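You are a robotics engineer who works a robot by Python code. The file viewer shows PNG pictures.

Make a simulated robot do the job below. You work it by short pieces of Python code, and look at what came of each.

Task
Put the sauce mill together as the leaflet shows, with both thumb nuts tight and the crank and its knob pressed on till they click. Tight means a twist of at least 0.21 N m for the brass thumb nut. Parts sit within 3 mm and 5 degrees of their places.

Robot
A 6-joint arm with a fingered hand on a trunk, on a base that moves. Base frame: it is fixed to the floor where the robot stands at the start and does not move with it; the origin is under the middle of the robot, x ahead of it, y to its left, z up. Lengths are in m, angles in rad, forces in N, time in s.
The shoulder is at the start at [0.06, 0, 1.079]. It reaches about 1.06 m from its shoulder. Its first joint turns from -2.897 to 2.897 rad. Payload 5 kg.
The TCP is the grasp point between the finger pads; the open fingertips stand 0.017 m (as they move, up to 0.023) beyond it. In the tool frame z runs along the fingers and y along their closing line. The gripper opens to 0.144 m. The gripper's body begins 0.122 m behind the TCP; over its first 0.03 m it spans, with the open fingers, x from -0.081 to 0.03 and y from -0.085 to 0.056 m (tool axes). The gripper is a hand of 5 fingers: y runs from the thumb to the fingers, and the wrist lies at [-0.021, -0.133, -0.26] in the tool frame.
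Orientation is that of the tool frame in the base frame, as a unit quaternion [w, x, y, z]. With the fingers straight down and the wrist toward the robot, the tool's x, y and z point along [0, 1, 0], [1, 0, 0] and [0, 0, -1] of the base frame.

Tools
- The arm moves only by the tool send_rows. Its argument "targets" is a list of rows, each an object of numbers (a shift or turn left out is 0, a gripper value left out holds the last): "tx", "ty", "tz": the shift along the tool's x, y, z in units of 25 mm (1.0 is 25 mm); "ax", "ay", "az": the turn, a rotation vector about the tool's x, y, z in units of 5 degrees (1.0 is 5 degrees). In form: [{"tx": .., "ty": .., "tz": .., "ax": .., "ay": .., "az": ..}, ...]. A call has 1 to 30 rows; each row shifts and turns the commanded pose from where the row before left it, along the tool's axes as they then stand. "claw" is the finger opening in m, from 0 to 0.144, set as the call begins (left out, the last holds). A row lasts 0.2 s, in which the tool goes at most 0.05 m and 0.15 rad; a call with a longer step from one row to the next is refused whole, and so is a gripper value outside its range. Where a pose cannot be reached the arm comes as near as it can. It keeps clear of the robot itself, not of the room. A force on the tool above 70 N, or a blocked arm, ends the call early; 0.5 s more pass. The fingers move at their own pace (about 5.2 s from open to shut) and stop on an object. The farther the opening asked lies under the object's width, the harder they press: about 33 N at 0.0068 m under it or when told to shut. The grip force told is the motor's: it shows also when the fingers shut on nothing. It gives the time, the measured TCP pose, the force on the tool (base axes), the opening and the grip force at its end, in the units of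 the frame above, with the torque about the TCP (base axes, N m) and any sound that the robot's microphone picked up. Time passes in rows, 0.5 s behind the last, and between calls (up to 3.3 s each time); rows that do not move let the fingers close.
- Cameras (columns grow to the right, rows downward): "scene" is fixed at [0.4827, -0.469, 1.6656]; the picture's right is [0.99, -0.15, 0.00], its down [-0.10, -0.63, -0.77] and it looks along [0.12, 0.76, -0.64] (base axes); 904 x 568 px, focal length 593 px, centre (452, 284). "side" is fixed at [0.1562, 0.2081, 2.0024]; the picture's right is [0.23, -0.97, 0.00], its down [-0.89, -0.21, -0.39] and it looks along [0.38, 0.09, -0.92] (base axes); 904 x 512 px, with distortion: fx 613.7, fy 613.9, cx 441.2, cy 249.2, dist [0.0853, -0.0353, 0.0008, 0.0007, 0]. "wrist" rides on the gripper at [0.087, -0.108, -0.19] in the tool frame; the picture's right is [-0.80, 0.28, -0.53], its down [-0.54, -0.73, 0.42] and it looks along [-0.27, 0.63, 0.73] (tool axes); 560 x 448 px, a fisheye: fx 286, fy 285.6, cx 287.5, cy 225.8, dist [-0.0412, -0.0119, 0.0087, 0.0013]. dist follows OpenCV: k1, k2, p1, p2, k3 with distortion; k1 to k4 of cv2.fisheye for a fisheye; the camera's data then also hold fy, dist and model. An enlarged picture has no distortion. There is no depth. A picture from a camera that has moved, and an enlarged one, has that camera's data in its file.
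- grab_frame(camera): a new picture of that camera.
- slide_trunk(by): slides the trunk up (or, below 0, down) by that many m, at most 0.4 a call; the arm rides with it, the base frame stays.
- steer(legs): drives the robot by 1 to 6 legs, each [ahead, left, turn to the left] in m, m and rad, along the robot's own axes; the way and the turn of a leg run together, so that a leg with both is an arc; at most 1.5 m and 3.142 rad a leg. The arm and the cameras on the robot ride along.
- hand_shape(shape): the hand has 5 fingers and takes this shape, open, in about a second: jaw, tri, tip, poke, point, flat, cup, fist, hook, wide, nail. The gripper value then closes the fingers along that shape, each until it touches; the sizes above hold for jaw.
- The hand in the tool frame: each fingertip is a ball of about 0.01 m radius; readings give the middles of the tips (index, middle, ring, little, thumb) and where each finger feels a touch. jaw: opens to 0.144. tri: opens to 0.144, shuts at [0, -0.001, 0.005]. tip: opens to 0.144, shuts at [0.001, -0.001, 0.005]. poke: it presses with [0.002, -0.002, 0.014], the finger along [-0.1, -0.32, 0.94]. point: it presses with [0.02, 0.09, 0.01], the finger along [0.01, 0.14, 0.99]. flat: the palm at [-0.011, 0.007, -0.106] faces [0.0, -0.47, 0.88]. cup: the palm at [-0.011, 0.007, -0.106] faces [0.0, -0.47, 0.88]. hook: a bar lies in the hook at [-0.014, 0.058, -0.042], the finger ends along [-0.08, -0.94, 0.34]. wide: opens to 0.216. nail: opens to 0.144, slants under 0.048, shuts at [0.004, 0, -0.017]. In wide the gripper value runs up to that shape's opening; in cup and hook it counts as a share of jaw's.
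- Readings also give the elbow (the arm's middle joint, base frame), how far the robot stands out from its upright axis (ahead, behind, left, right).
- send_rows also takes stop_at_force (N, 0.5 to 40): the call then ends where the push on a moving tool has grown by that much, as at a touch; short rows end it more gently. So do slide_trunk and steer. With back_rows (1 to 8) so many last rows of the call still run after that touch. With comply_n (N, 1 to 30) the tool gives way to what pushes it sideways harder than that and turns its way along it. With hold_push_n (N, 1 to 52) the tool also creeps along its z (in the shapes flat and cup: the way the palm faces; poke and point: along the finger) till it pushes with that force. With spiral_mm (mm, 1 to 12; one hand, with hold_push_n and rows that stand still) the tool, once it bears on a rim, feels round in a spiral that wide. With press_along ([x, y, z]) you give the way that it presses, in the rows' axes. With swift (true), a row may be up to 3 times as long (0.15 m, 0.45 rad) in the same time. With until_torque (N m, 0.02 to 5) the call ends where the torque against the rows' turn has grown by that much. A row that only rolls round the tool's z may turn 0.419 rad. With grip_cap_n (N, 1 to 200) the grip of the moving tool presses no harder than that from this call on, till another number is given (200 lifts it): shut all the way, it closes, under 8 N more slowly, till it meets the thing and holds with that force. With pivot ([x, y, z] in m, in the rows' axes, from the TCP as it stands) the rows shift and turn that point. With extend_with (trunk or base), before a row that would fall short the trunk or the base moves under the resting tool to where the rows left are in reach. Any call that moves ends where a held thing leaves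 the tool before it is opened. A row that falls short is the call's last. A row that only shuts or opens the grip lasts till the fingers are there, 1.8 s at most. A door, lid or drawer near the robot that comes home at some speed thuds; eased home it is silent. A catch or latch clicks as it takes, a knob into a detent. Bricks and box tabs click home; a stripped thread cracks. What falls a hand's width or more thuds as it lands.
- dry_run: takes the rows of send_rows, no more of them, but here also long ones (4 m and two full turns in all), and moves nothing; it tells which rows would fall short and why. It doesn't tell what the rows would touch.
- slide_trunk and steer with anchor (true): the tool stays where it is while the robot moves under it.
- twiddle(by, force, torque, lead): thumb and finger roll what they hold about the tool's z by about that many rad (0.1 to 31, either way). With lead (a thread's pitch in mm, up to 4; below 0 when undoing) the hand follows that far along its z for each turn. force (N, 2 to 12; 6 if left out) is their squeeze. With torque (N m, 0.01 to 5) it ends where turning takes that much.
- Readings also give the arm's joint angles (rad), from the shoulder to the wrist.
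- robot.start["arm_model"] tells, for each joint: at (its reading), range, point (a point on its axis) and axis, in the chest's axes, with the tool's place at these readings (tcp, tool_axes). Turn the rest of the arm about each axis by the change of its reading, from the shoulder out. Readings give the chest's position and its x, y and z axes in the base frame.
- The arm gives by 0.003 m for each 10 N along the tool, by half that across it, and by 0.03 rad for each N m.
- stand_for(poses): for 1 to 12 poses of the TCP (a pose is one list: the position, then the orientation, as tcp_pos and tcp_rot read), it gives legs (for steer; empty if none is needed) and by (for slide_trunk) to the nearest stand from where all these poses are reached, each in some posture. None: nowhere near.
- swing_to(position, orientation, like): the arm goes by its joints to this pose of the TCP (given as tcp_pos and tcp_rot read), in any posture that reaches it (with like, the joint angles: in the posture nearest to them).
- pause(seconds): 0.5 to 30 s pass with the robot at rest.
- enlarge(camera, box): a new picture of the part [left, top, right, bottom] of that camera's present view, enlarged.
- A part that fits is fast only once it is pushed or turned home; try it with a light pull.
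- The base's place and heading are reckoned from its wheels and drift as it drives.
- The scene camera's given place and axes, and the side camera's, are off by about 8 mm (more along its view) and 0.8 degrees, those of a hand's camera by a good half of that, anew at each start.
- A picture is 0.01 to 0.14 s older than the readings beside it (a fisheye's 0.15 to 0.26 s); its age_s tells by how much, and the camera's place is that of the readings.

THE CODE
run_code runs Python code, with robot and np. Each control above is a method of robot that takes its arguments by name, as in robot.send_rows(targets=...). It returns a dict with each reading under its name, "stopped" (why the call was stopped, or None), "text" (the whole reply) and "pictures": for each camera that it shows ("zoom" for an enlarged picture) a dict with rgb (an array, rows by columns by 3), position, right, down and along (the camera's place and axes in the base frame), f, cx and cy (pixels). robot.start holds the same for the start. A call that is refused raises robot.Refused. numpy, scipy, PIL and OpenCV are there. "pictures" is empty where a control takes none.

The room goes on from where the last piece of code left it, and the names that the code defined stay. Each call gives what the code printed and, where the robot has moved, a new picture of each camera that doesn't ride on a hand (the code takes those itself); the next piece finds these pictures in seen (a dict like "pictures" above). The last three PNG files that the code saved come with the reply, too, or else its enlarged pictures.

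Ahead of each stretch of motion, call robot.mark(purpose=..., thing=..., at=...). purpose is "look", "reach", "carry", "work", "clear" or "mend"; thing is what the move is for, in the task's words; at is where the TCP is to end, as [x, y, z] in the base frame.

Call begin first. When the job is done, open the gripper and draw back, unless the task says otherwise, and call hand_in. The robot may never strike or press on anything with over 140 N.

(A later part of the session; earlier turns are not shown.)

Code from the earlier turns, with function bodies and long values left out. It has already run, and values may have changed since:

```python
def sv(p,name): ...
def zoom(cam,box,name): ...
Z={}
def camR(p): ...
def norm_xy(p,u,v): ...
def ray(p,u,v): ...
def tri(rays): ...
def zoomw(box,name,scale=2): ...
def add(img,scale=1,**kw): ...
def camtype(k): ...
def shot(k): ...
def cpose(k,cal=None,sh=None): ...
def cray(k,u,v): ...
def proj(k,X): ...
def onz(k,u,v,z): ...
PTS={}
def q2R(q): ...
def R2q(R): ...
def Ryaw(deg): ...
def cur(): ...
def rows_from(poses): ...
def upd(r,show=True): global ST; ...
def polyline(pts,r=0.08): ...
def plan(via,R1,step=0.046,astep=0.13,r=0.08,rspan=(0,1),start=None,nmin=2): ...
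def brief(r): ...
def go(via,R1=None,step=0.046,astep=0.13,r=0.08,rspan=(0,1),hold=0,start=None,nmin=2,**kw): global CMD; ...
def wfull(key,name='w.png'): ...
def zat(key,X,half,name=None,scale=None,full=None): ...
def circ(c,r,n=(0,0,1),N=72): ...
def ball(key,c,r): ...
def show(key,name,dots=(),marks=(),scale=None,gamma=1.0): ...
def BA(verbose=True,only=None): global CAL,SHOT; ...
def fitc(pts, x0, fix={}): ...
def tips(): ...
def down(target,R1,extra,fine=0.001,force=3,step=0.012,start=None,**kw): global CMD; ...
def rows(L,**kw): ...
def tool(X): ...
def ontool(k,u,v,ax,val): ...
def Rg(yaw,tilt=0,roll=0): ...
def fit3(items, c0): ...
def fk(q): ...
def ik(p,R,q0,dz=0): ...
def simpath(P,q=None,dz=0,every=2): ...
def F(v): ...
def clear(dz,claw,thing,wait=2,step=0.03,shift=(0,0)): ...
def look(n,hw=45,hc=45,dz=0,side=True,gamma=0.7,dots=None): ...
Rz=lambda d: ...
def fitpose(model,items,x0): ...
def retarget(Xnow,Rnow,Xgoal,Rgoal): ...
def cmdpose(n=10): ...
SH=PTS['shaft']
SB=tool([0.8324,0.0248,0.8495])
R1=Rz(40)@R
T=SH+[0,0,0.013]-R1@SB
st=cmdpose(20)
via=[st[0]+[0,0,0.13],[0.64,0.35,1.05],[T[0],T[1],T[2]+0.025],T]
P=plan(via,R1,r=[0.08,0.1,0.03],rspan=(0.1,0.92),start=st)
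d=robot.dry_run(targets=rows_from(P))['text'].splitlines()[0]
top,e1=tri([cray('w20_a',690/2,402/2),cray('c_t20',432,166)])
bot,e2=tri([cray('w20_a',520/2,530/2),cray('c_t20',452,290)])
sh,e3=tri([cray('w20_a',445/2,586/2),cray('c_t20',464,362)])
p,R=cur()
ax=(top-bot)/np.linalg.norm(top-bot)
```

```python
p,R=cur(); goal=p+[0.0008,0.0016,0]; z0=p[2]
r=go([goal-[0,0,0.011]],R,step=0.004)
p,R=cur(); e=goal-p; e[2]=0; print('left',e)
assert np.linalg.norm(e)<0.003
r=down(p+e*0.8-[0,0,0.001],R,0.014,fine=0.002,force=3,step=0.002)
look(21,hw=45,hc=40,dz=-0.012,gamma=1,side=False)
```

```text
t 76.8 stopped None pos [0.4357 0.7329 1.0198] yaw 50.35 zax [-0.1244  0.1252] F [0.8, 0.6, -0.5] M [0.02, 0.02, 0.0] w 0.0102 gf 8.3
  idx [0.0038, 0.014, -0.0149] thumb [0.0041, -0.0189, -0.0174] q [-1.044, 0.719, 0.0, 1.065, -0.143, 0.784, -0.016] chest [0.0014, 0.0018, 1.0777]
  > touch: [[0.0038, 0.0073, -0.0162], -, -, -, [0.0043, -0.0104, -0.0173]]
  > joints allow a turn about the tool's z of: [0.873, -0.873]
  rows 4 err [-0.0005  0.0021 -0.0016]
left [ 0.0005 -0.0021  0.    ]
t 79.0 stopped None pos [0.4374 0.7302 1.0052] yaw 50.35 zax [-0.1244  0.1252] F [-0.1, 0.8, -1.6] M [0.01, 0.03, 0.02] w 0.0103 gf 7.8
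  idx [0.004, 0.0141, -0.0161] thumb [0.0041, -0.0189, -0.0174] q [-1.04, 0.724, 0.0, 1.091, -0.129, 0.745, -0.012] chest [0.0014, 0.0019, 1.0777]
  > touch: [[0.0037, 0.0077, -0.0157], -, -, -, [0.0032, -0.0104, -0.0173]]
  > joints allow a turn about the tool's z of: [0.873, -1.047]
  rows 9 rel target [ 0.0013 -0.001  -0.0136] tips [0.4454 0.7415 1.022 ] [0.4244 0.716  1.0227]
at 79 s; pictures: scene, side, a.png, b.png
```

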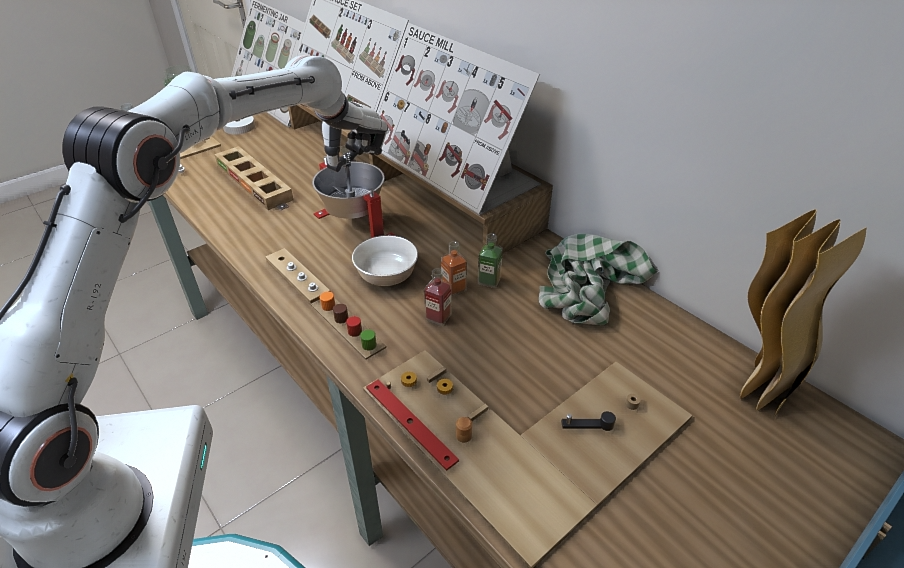

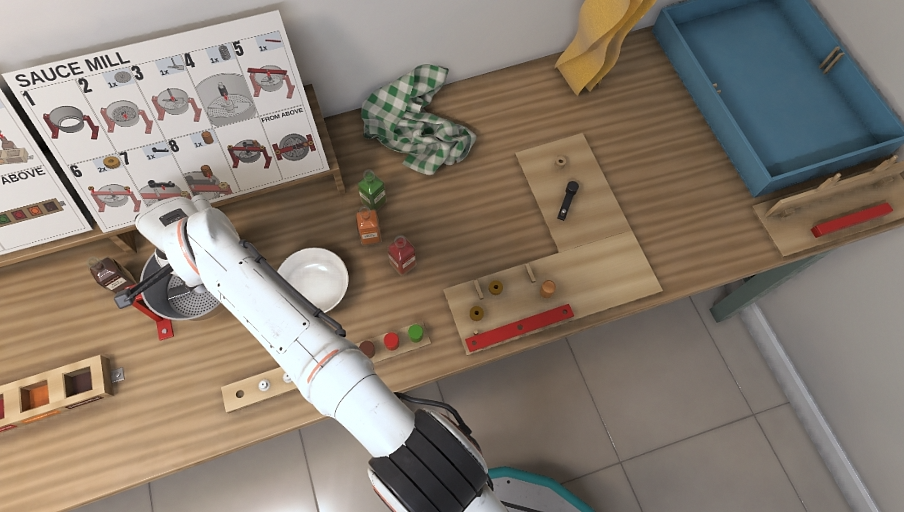

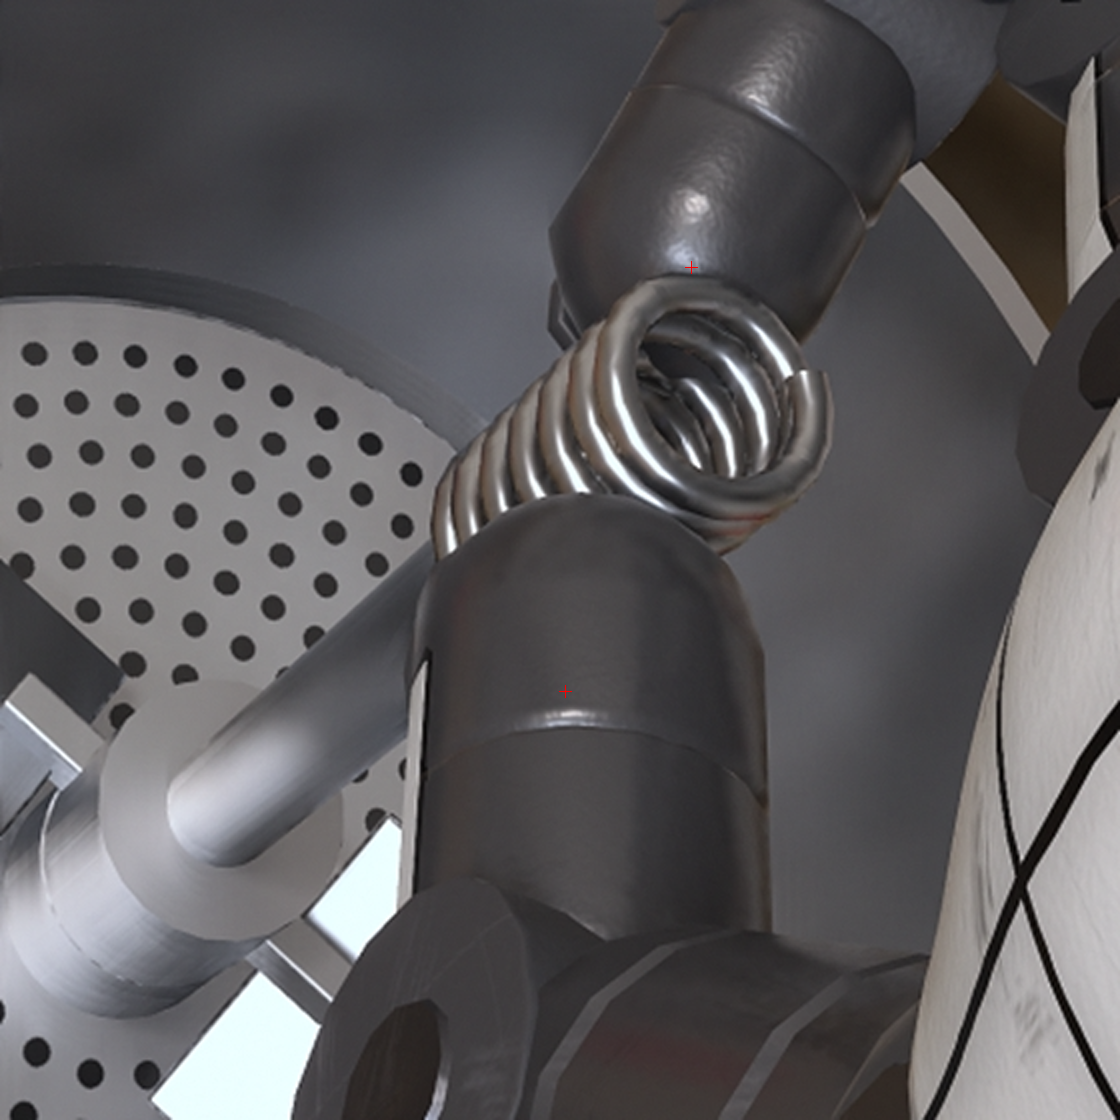

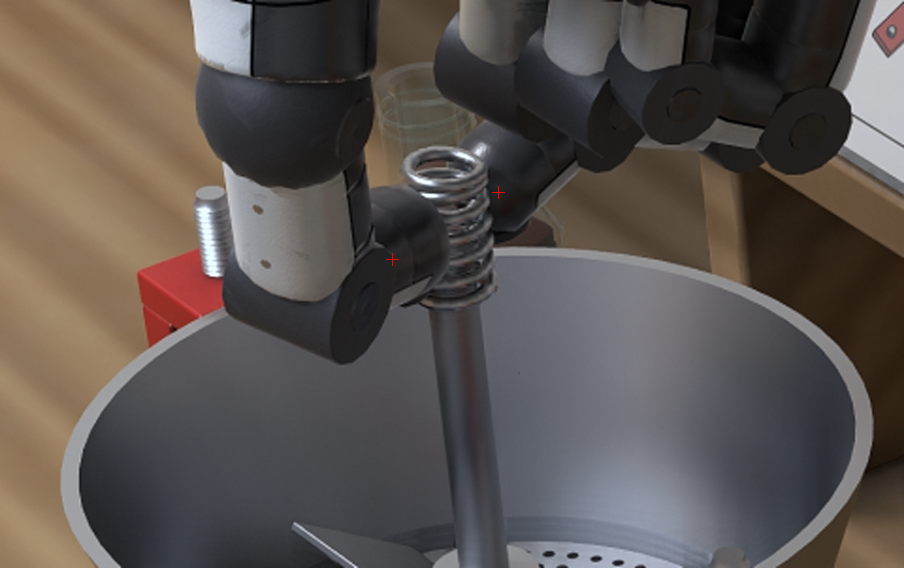

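```python
p,R=cur()
r=down(p+[-0.0009,0.0004,-0.056],R,0.0,force=4,step=0.005)
look(22,hw=60,hc=45,dz=0.02,gamma=1,side=False)
```

```text
t 82.7 stopped None pos [0.4339 0.7317 0.9495] yaw 50.34 zax [-0.1218  0.1264] F [-0.5, -0.6, 0.1] M [-0.02, 0.02, -0.01] w 0.0101 gf 8.1
  idx [0.004, 0.0141, -0.0161] thumb [0.0035, -0.0185, -0.0177] q [-1.045, 0.761, 0.0, 1.168, -0.086, 0.611, 0.019] chest [0.0014, 0.0018, 1.0777]
  > touch: [[0.0047, 0.0059, -0.0158], -, -, -, [0.0028, -0.0101, -0.017]]
  > joints allow a turn about the tool's z of: [1.047, -1.047]
  rows 16 rel target [-0.0026  0.0011  0.0003] tips [0.4418 0.743  0.9663] [0.4216 0.7174 0.9672]
at 83 s; pictures: scene, side, a.png, b.png
```

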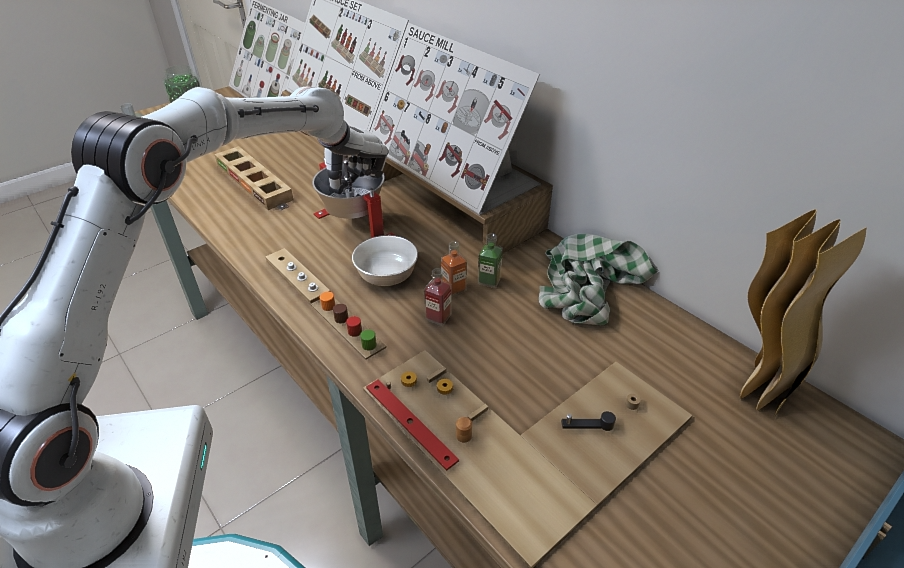

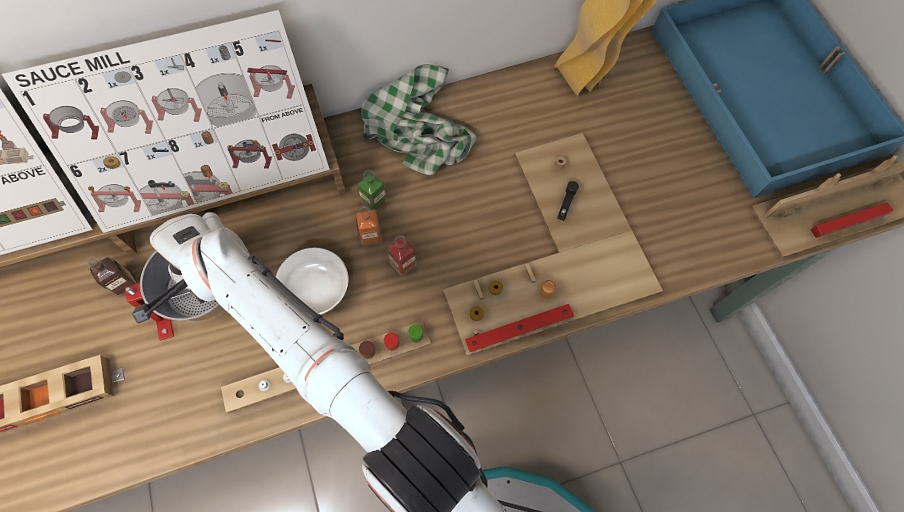

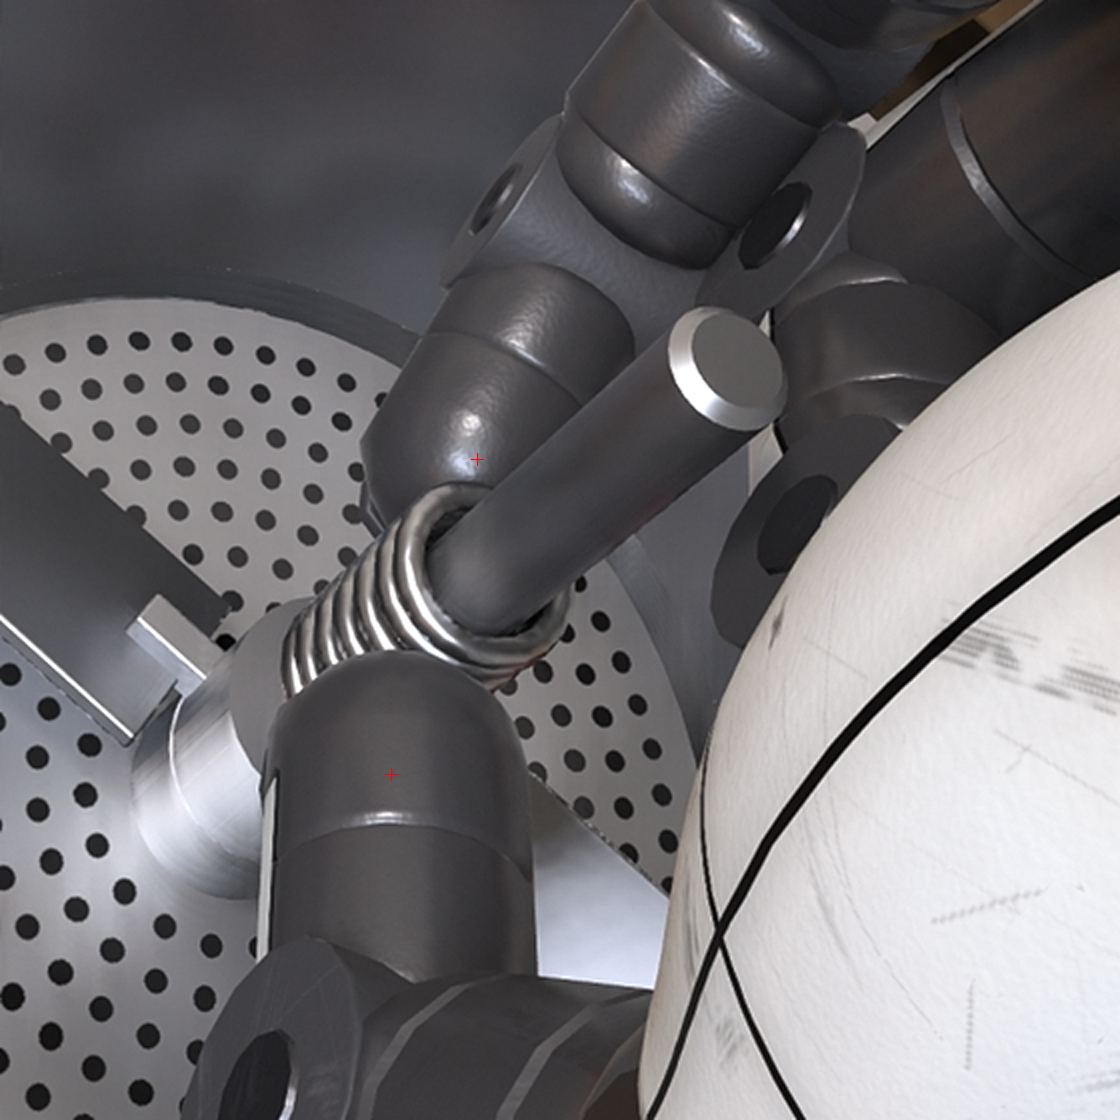

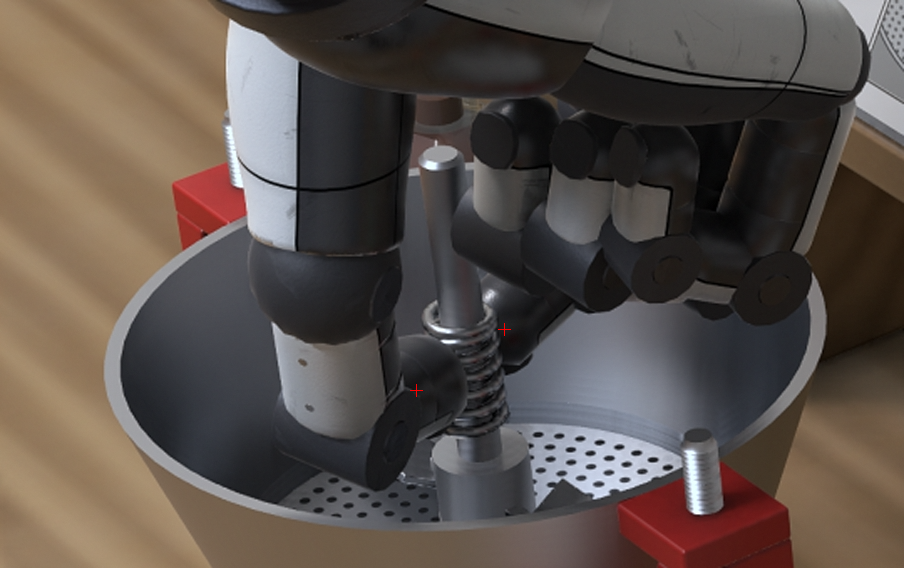

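```python
r=clear(0.09,0.028,'spring',wait=2,step=0.025)
look(23,hw=80,hc=45,dz=-0.07,gamma=1,side=False)
print({k:PTS[k] for k in ['barh1','barh2','barh3','nut1','nut2','knob','peg','b1_c1','b1_c2']})
zb=PTS['barh2'][2]
cs=[onz('s_bar',u,v,zb) for u,v in [(156,399),(180,470),(744,274),(716,207)]]; print(cs,np.linalg.norm(cs[0]-cs[1]),np.linalg.norm(cs[2]-cs[3]),np.linalg.norm(cs[1]-cs[2]),np.mean(cs,0))
e=PTS['b1_c2']-PTS['b1_c1']; e/=np.linalg.norm(e); print('dist to board edge',np.cross(e,PTS['barh2']-PTS['b1_c1'])[2])
NC=np.array([0.0036,-0.0015,-0.005])
R1=Rg(32.5,0,3); T=np.r_[PTS['barh2'][:2],0.8497+0.02]-R1@NC
st=cmdpose(20); via=[[0.46,0.55,1.04],[T[0],T[1],0.95],T]
P=plan(via,R1,r=[0.1,0.07],rspan=(0.05,0.88),start=st); print(len(P)); q=simpath(P+[(T-[0,0,.02],R1)],every=1)
print(robot.dry_run(targets=rows_from(P+[(T-[0,0,.02],R1)]))['text'].splitlines()[0])
```

```text
t 85.7 stopped None pos [0.4346 0.7309 1.0396] yaw 50.34 zax [-0.1218  0.1264] F [0.1, 0.5, 1.1] M [-0.03, 0.0, -0.01] w 0.0288 gf 0.2
  idx [0.0026, 0.0247, -0.0152] thumb [0.0012, -0.0261, -0.0175] q [-1.045, 0.7, 0.0, 1.045, -0.161, 0.826, -0.019] chest [0.0013, 0.0018, 1.0777]
  > joints allow a turn about the tool's z of: [0.873, -0.873]
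{'barh1': array([0.4603, 0.212 , 0.856 ]), 'barh2': array([0.5106, 0.1329, 0.8561]), 'barh3': array([0.5611, 0.0538, 0.856 ]), 'nut1': array([0.5171, 0.2194, 0.8641]), 'nut2': array([0.5775, 0.1933, 0.864 ]), 'knob': array([0.5945, 0.0945, 0.8862]), 'peg': array([0.4813, 0.2139, 0.861 ]), 'b1_c1': array([0.4362, 0.2206, 0.8494]), 'b1_c2': array([ 0.6509, -0.1271,  0.8489])}
[array([0.464 , 0.2306, 0.8561]), array([0.441 , 0.217 , 0.8561]), array([0.5571, 0.0347, 0.8561]), array([0.5799, 0.0482, 0.8561])] 0.02673877472291067 0.02648013964976229 0.21617579591424163 [0.5105 0.1326 0.8561]
dist to board edge 0.017187688615124416
cmd-meas [-0.      0.0006  0.0008 -0.0024  0.0079  0.0003] rms 0.00046
20
0 [0.435 0.731 1.04 ] [-1.04  0.71  1.04 -0.15  0.83 -0.02] 0.0
1 [0.436 0.722 1.04 ] [-1.03  0.68  1.08 -0.14  0.81 -0.03] 0.0
2 [0.438 0.705 1.04 ] [-1.02  0.63  1.16 -0.11  0.77 -0.06] 0.0
3 [0.442 0.678 1.04 ] [-0.99  0.56  1.27 -0.08  0.73 -0.07] 0.0
4 [0.447 0.642 1.04 ] [-0.96  0.48  1.39 -0.06  0.69 -0.08] 0.0
5 [0.453 0.597 1.039] [-0.92  0.38  1.53 -0.04  0.65 -0.1 ] 0.0
6 [0.459 0.552 1.035] [-0.87  0.3   1.66 -0.01  0.61 -0.14] 0.0
7 [0.465 0.507 1.029] [-0.82  0.22  1.77  0.03  0.57 -0.18] 0.0
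8 [0.471 0.463 1.021] [-0.76  0.16  1.87  0.08  0.54 -0.25] 0.0
9 [0.477 0.419 1.012] [-0.69  0.1   1.97  0.14  0.51 -0.33] 0.0
10 [0.482 0.375 1.002] [-0.62  0.04  2.05  0.21  0.49 -0.43] 0.0
11 [0.488 0.331 0.993] [-0.54 -0.    2.12  0.29  0.47 -0.55] 0.0
12 [0.494 0.286 0.983] [-0.45 -0.04  2.19  0.38  0.47 -0.69] 0.0
13 [0.499 0.242 0.974] [-0.35 -0.06  2.24  0.47  0.47 -0.84] 0.0
14 [0.505 0.198 0.964] [-0.25 -0.08  2.28  0.55  0.49 -1.  ] 0.0
15 [0.51  0.157 0.947] [-0.15 -0.06  2.31  0.67  0.48 -1.18] 0.0
16 [0.513 0.136 0.918] [-0.09 -0.01  2.34  0.84  0.46 -1.4 ] 0.0
17 [0.514 0.131 0.892] [-0.08  0.05  2.36  1.02  0.42 -1.58] 0.0
18 [0.514 0.131 0.874] [-0.08  0.09  2.37  1.16  0.4  -1.71] 0.0
19 [0.514 0.131 0.865] [-0.08  0.11  2.37  1.23  0.39 -1.79] 0.0
20 [0.514 0.131 0.845] [-0.08  0.17  2.38  1.39  0.38 -1.96] 0.0
every row is in reach
at 86 s; pictures: scene, side, a.png, b.png
```

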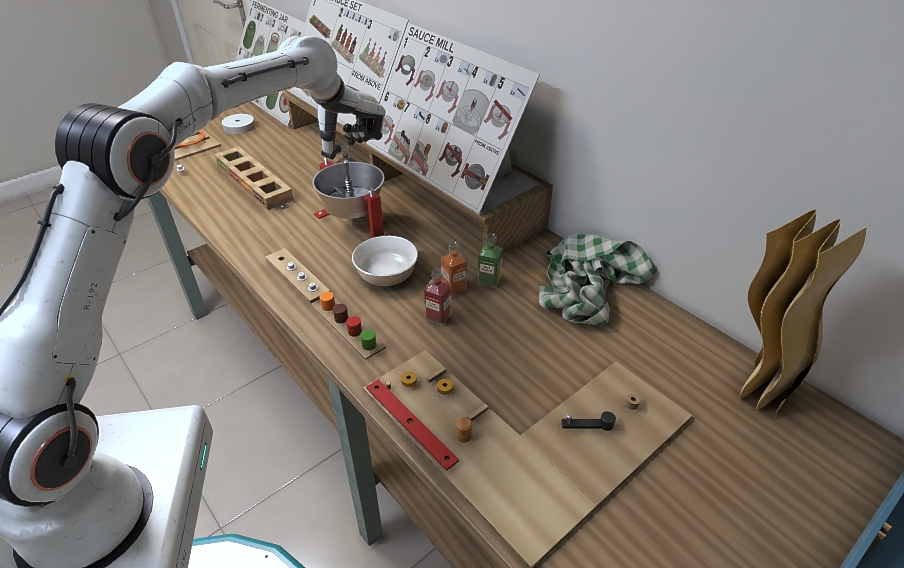

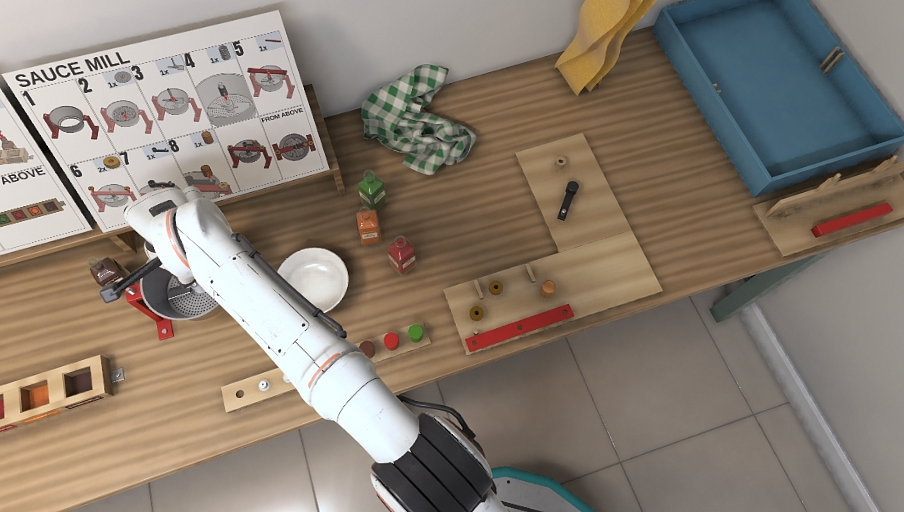

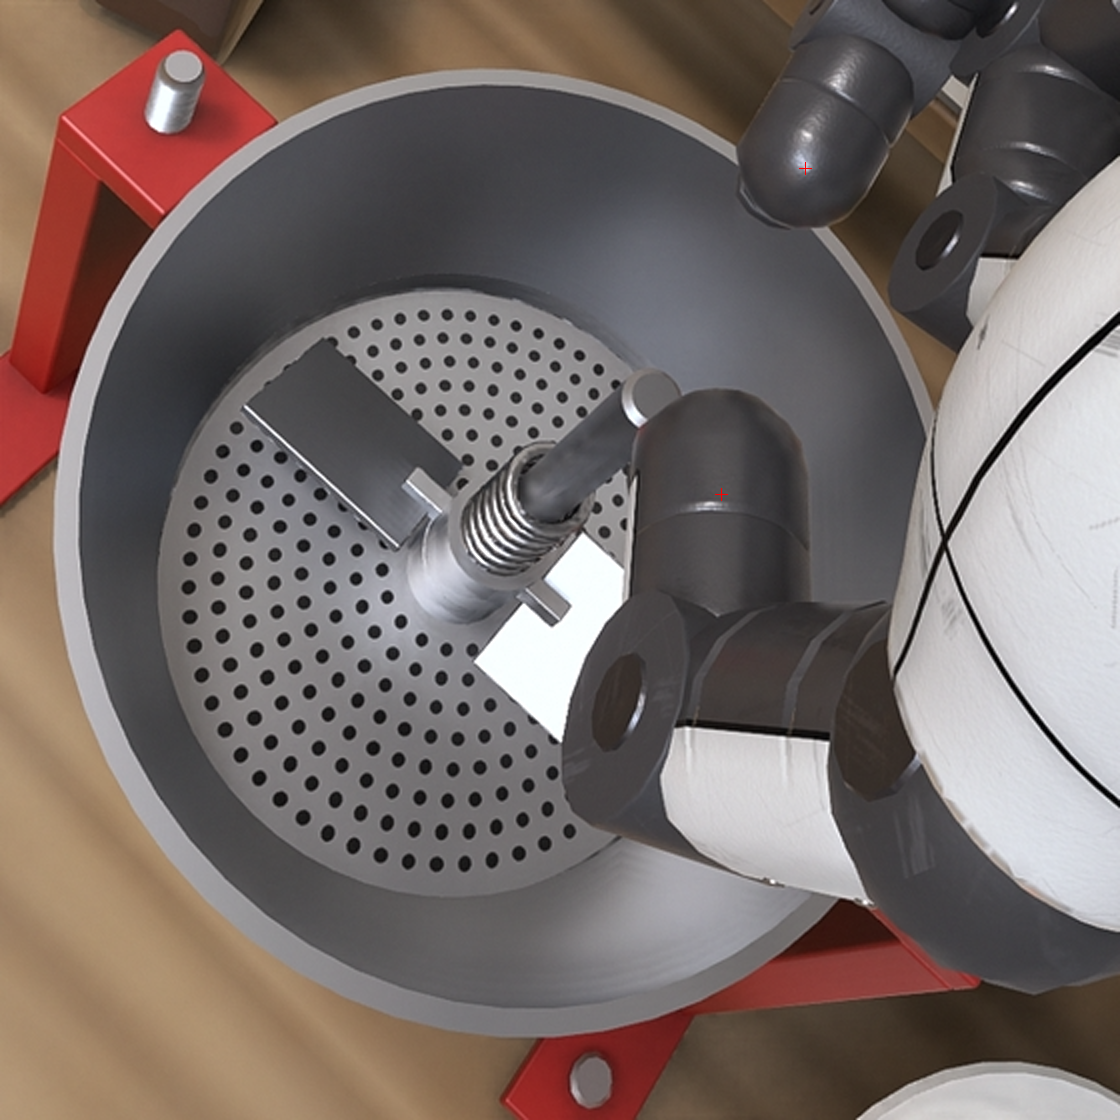

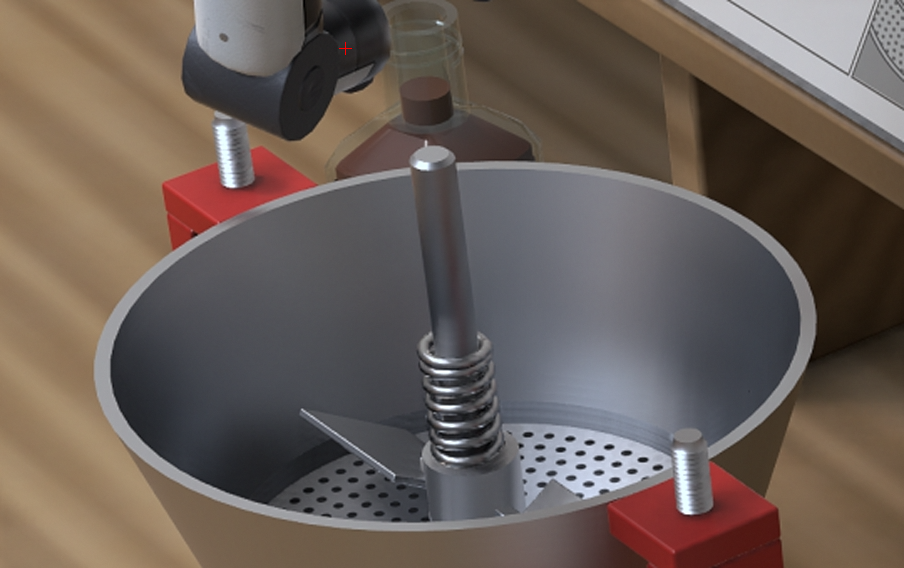

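```python
robot.mark(purpose='reach',thing='cross bar',at=F(T-[0,0,.02]))
r=go(via,R1,r=[0.1,0.07],rspan=(0.05,0.88),start=st,hold=2,claw=0.037)
look(24,hw=110,hc=70,dz=-0.02,dots=[circ(PTS['barh2'],.006,N=20)]); cmdpose(); print(tool(PTS['barh2']))
Z['s_r2']=robot.enlarge(camera='side',box=[135,230,245,325])['pictures']['zoom']
```

```text
t 90.7 stopped None pos [0.5167 0.1318 0.8667] yaw 32.62 zax [-0.0255  0.0367] F [-0.8, 0.2, 0.0] M [-0.01, -0.02, -0.04] w 0.036 gf 0.1
  idx [0.0034, 0.0289, -0.0164] thumb [0.0021, -0.0298, -0.0175] q [-0.084, 0.115, 0.0, 2.367, 1.227, 0.379, -1.78] chest [-0.0001, 0.0005, 1.08]
  > mean force: [0.14, 0.08, -0.1]
  > joints allow a turn about the tool's z of: [0.175, -1.745]
  rows 21 err [0.0031 0.0009 0.0022]
cmd-meas [-0.0018 -0.0017 -0.0014 -0.0015  0.0012  0.0013] rms 0.00048
[ 0.0037 -0.0046  0.0108]
at 91 s; pictures: scene, side, a.png, b.png, c.png
```

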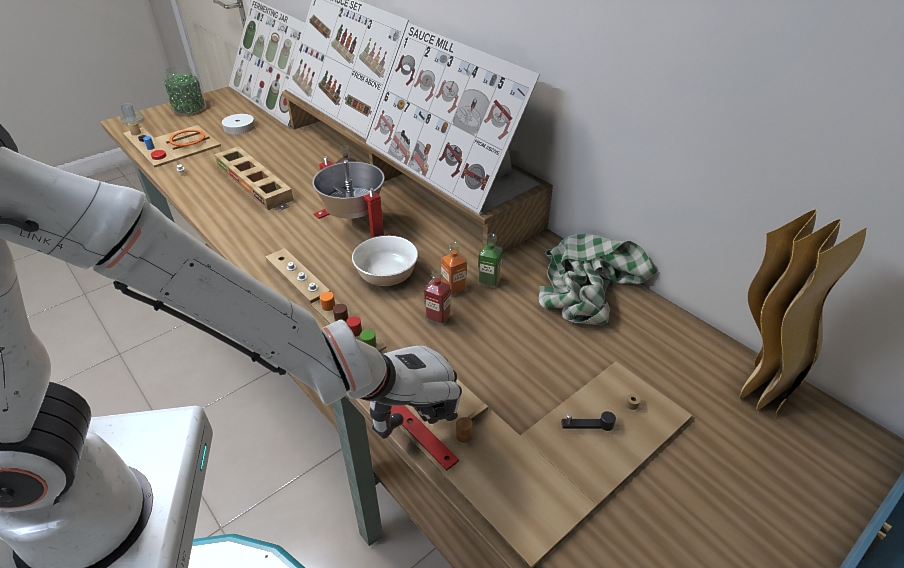

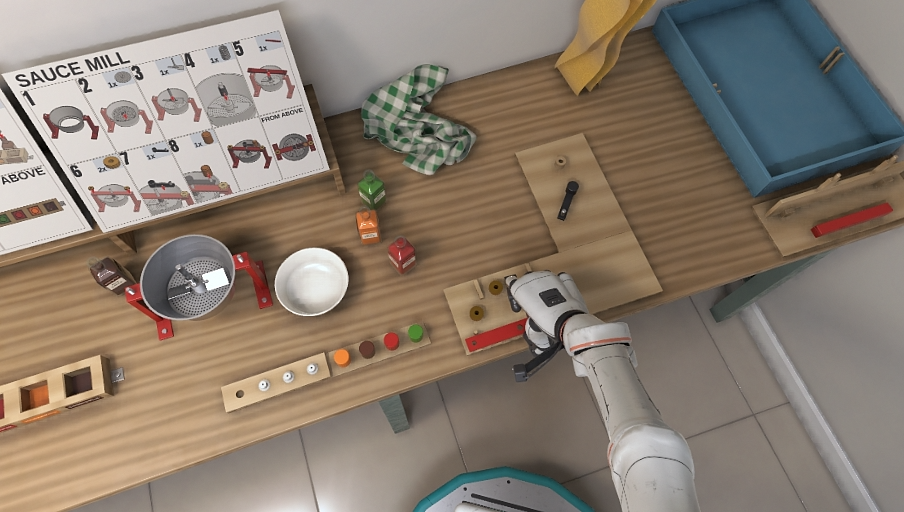

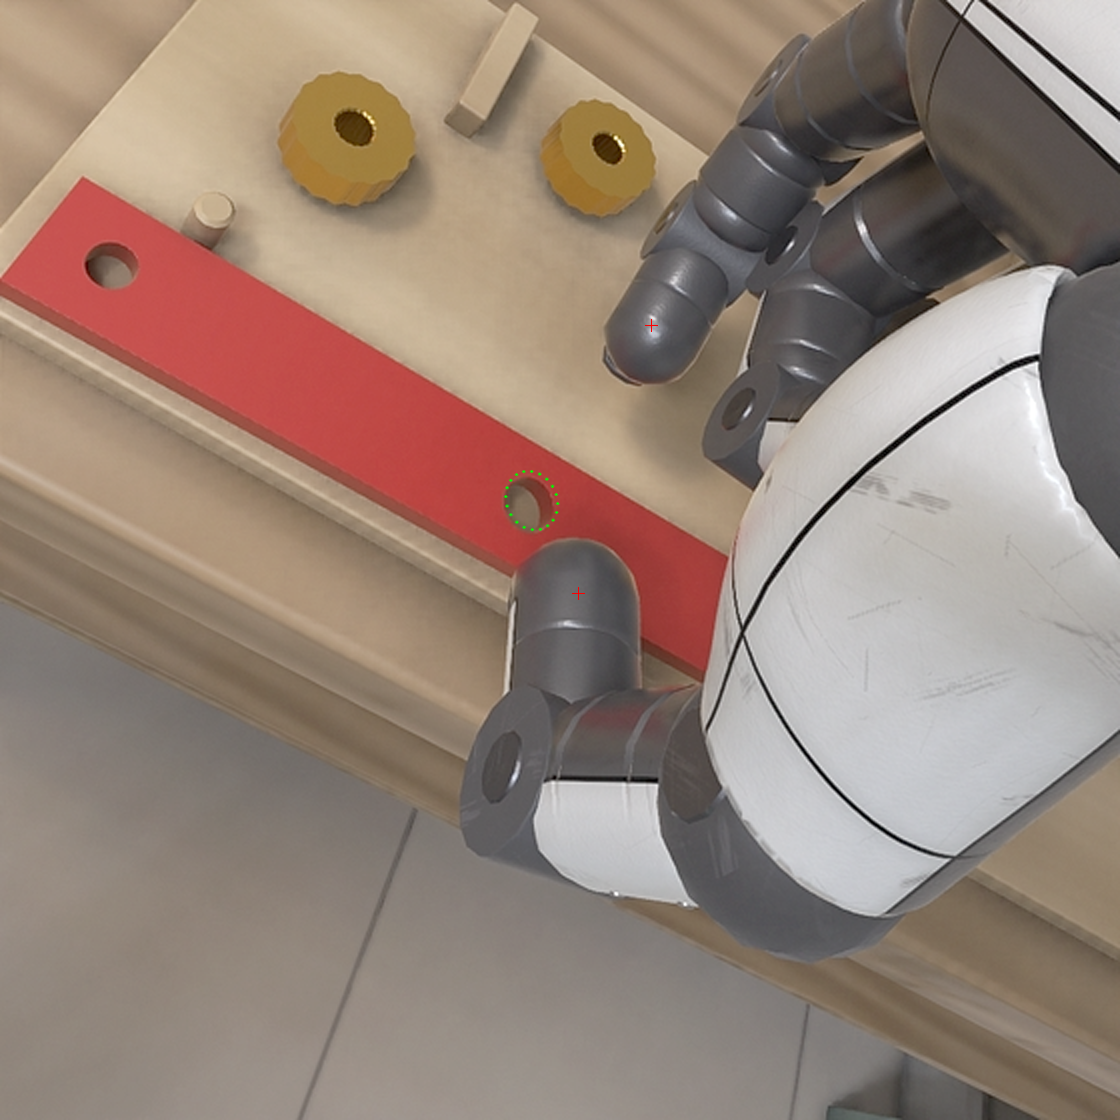

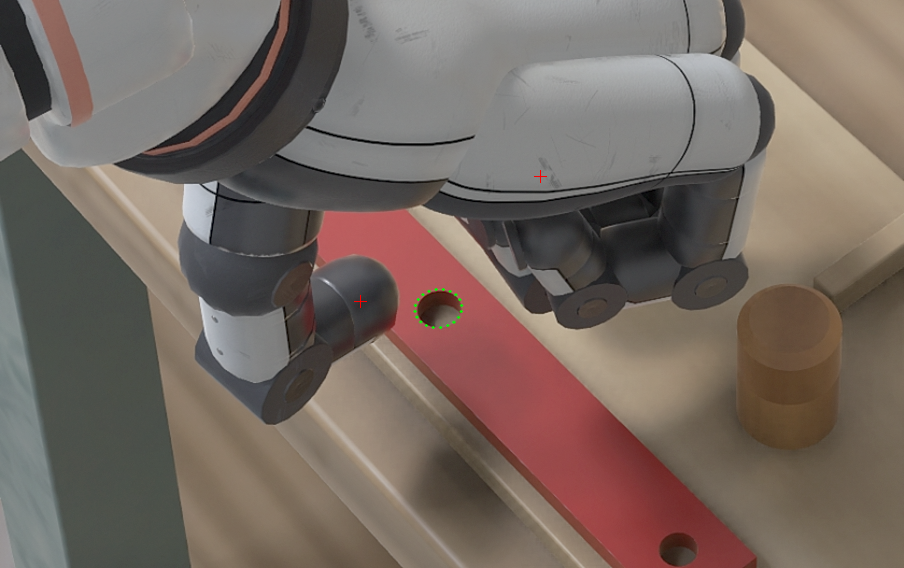

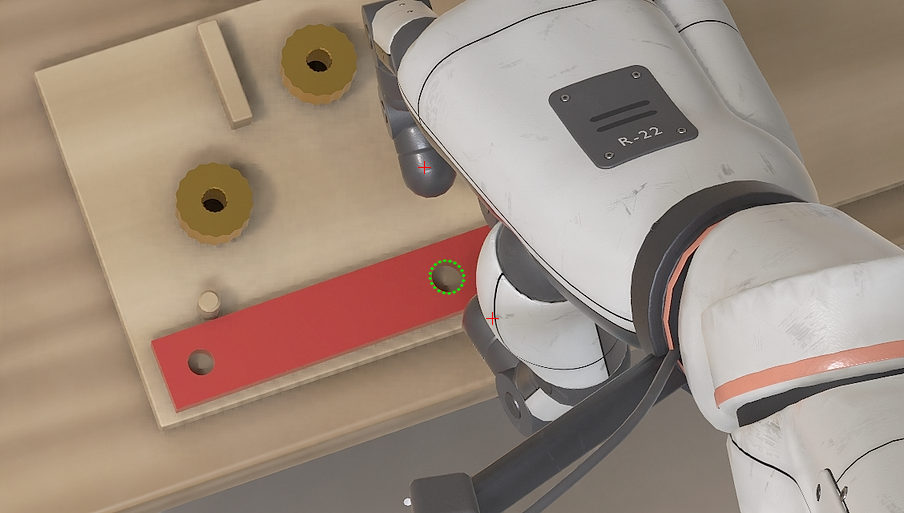

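```python
add('w24_a',2,nut1=(355,128),nut2=(609,148),peg=(215,209),barh1=(111,265),barh2=(528,503))
def mid():
    c=cmdpose(12); p,R=cur(); return (0.35*p+0.65*c[0],R)
R1=Rg(32.5,0.3,3); T=np.r_[PTS['barh2'][:2],0.8497+0.003]-R1@np.array([0.0036,-0.001,-0.005])
r=down(T,R1,0.008,start=mid())
look(25,hw=50,hc=45,dz=-0.005); print(tool(PTS['barh2']))
```

```text
cmd-meas [-0.0017 -0.0017 -0.0014 -0.0016  0.0014  0.0015] rms 0.00048
t 93.7 stopped stopped in row 10: the force on the tool changed by as much as was asked; the commanded pose now lies on the row's line, as far along as the tool got pos [0.5143 0.1294 0.8423] yaw 32.61 zax [-0.0304  0.0485] F [0.3, -0.3, 2.8] M [0.04, -0.06, -0.01] w 0.037 gf 0.1
  idx [0.0034, 0.0289, -0.0164] thumb [0.0021, -0.0298, -0.0175] q [-0.073, 0.175, 0.0, 2.379, 1.417, 0.386, -1.986] chest [-0.0001, 0.0005, 1.08]
  > touch: [[0.0086, 0.0229, -0.0053], -, -, -, -]
  > joints allow a turn about the tool's z of: [0.175, -1.745]
  > stopped in row 10: the force on the tool changed by as much as was asked; the commanded pose now lies on the row's line, as far along as the tool got
  rows 10 rel target [ 0.0011 -0.0012 -0.0052] tips [0.5373 0.147  0.8589] [0.4886 0.1143 0.8599]
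[ 0.0057 -0.0013 -0.0135]
at 94 s; pictures: scene, side, a.png, b.png, c.png
```

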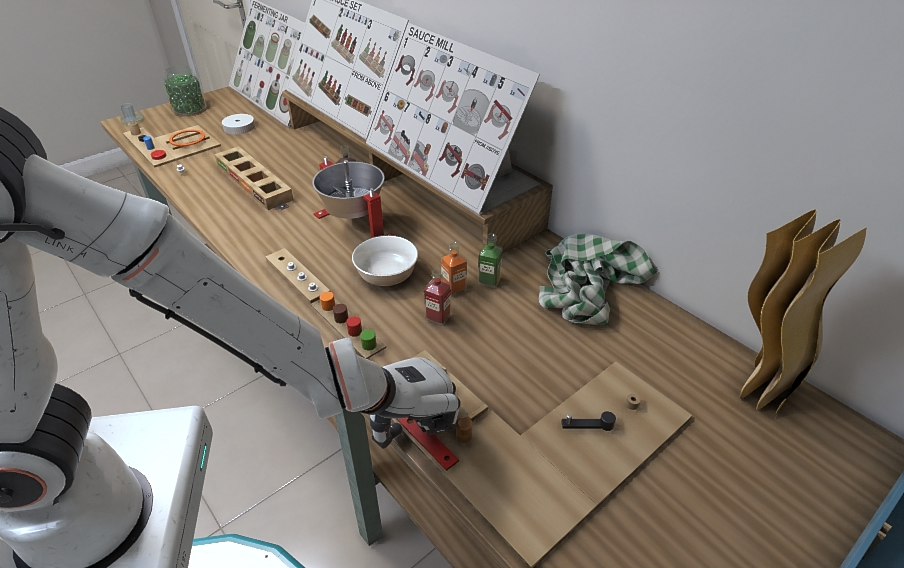

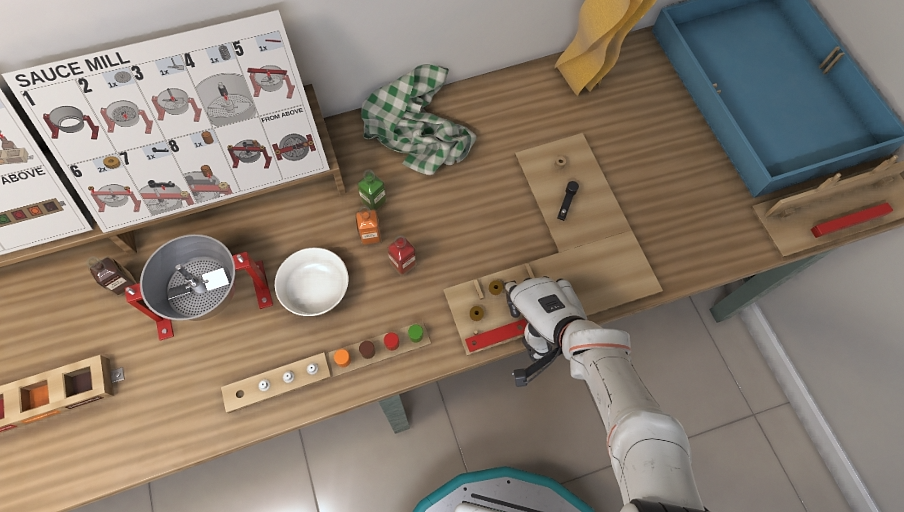

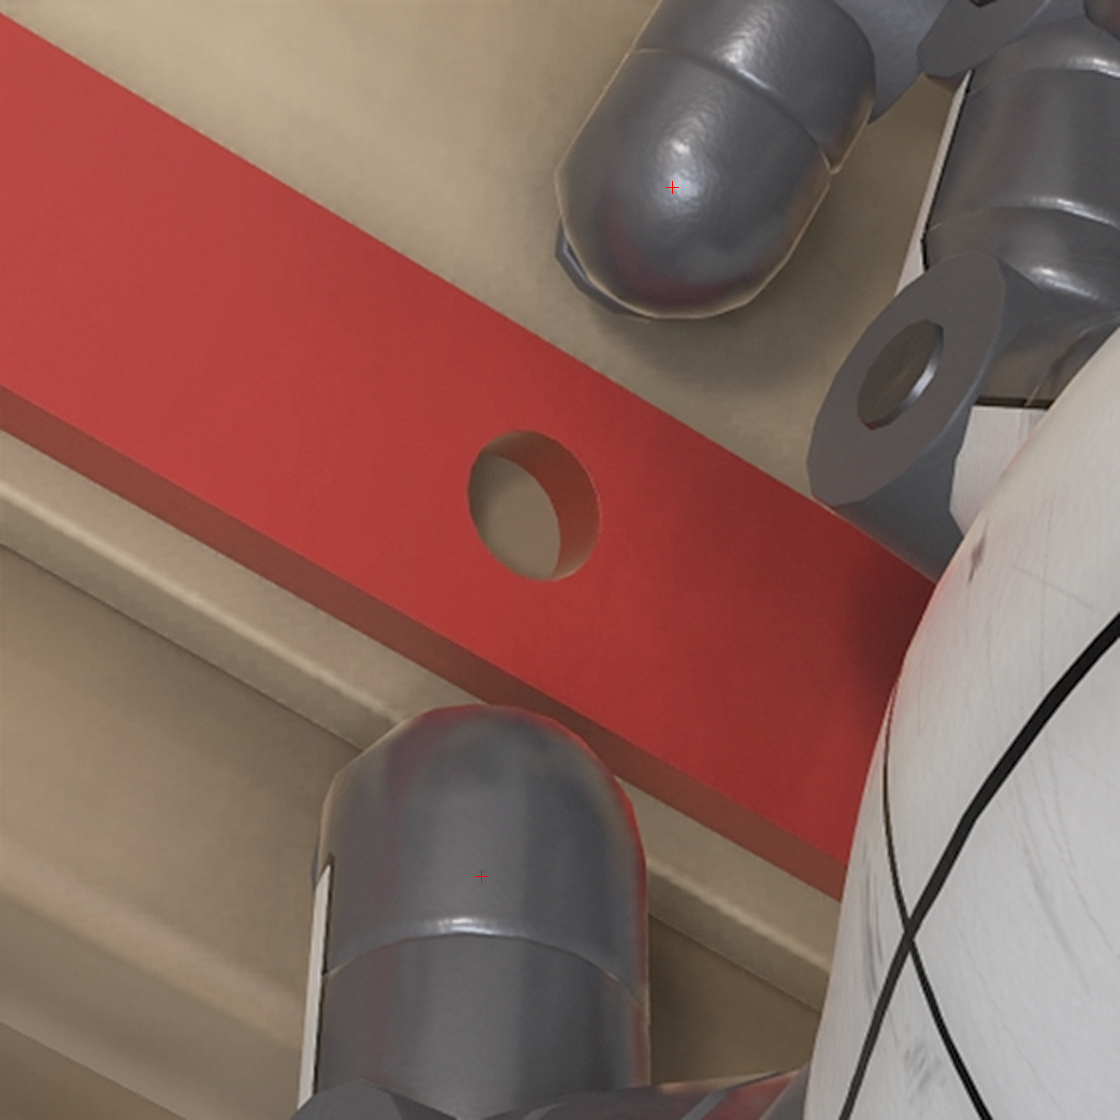

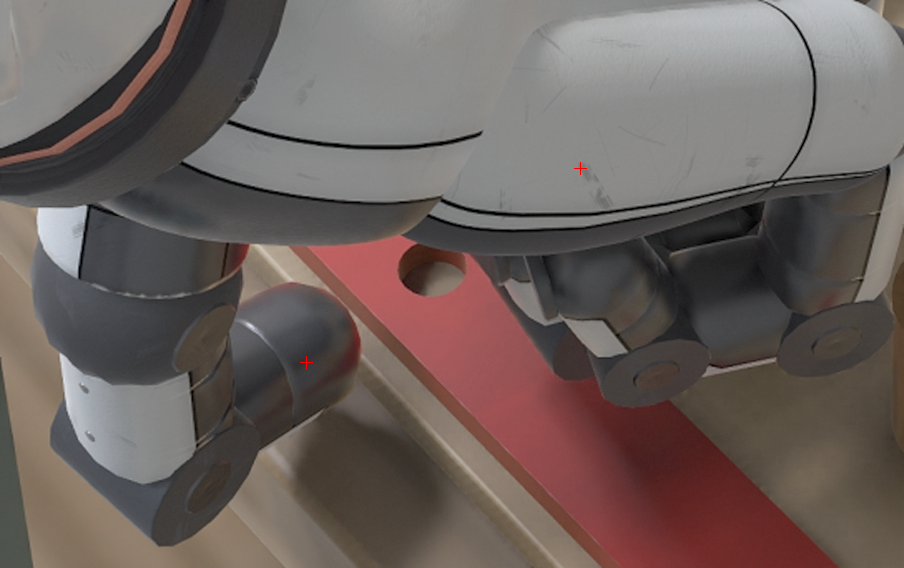

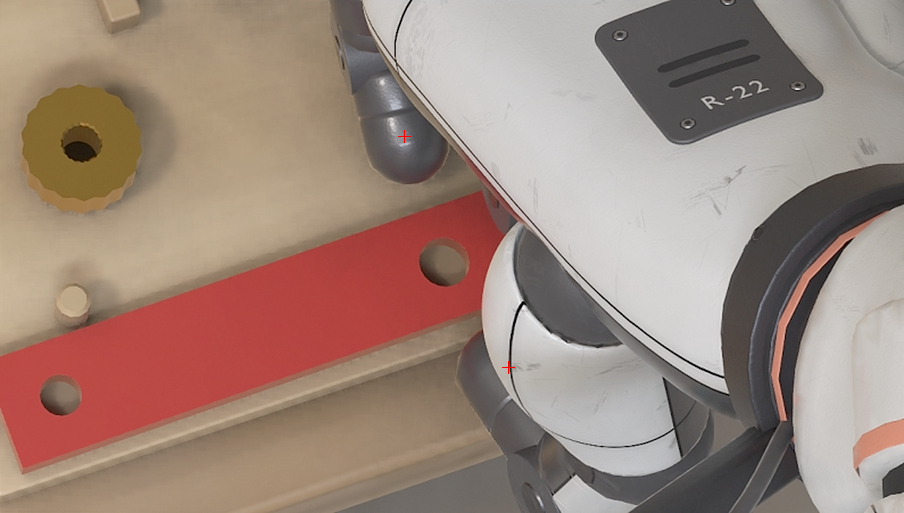

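```python
X,e=tri([cray('w25_a',534/2,505/2),cray('c_t25',432,270),cray('s_t25',444,262)]); print(X,e,tool(X),ontool('w25_a',534/2,505/2,2,-.0125))
dx=float(np.clip(tool(X)[0]-0.0042,-.002,.002))
r=rows([{'tx':dx/0.025}]+[{'tx':0.}]*5,claw=0.0,grip_cap_n=8,hold_push_n=3)
look(26,hw=50,hc=45,dz=-0.005)
```

```text
[0.5109 0.1325 0.8561] [np.float64(0.00028009045766032574), np.float64(0.00028043630122589835), np.float64(0.00020220893695915425)] [ 0.0052 -0.0012 -0.0135] [ 0.0045 -0.0003 -0.0125]
t 95.4 stopped None pos [0.5125 0.1296 0.8418] yaw 32.61 zax [-0.0304  0.0485] F [1.5, 0.0, 3.0] M [0.0, 0.04, -0.01] w 0.0199 gf 5.4
  idx [0.0042, 0.0177, -0.0157] thumb [0.0035, -0.0226, -0.0183] q [-0.077, 0.175, 0.0, 2.379, 1.421, 0.382, -1.986] chest [-0.0001, 0.0005, 1.08]
  > mean force: [0.95, 0.2, 2.18]
  > touch: [[0.0019, 0.0106, -0.0102], -, -, -, [0.0015, -0.0144, -0.0107]]
  > joints allow a turn about the tool's z of: [0.175, -1.745]
at 95 s; pictures: scene, side, a.png, b.png, c.png
```

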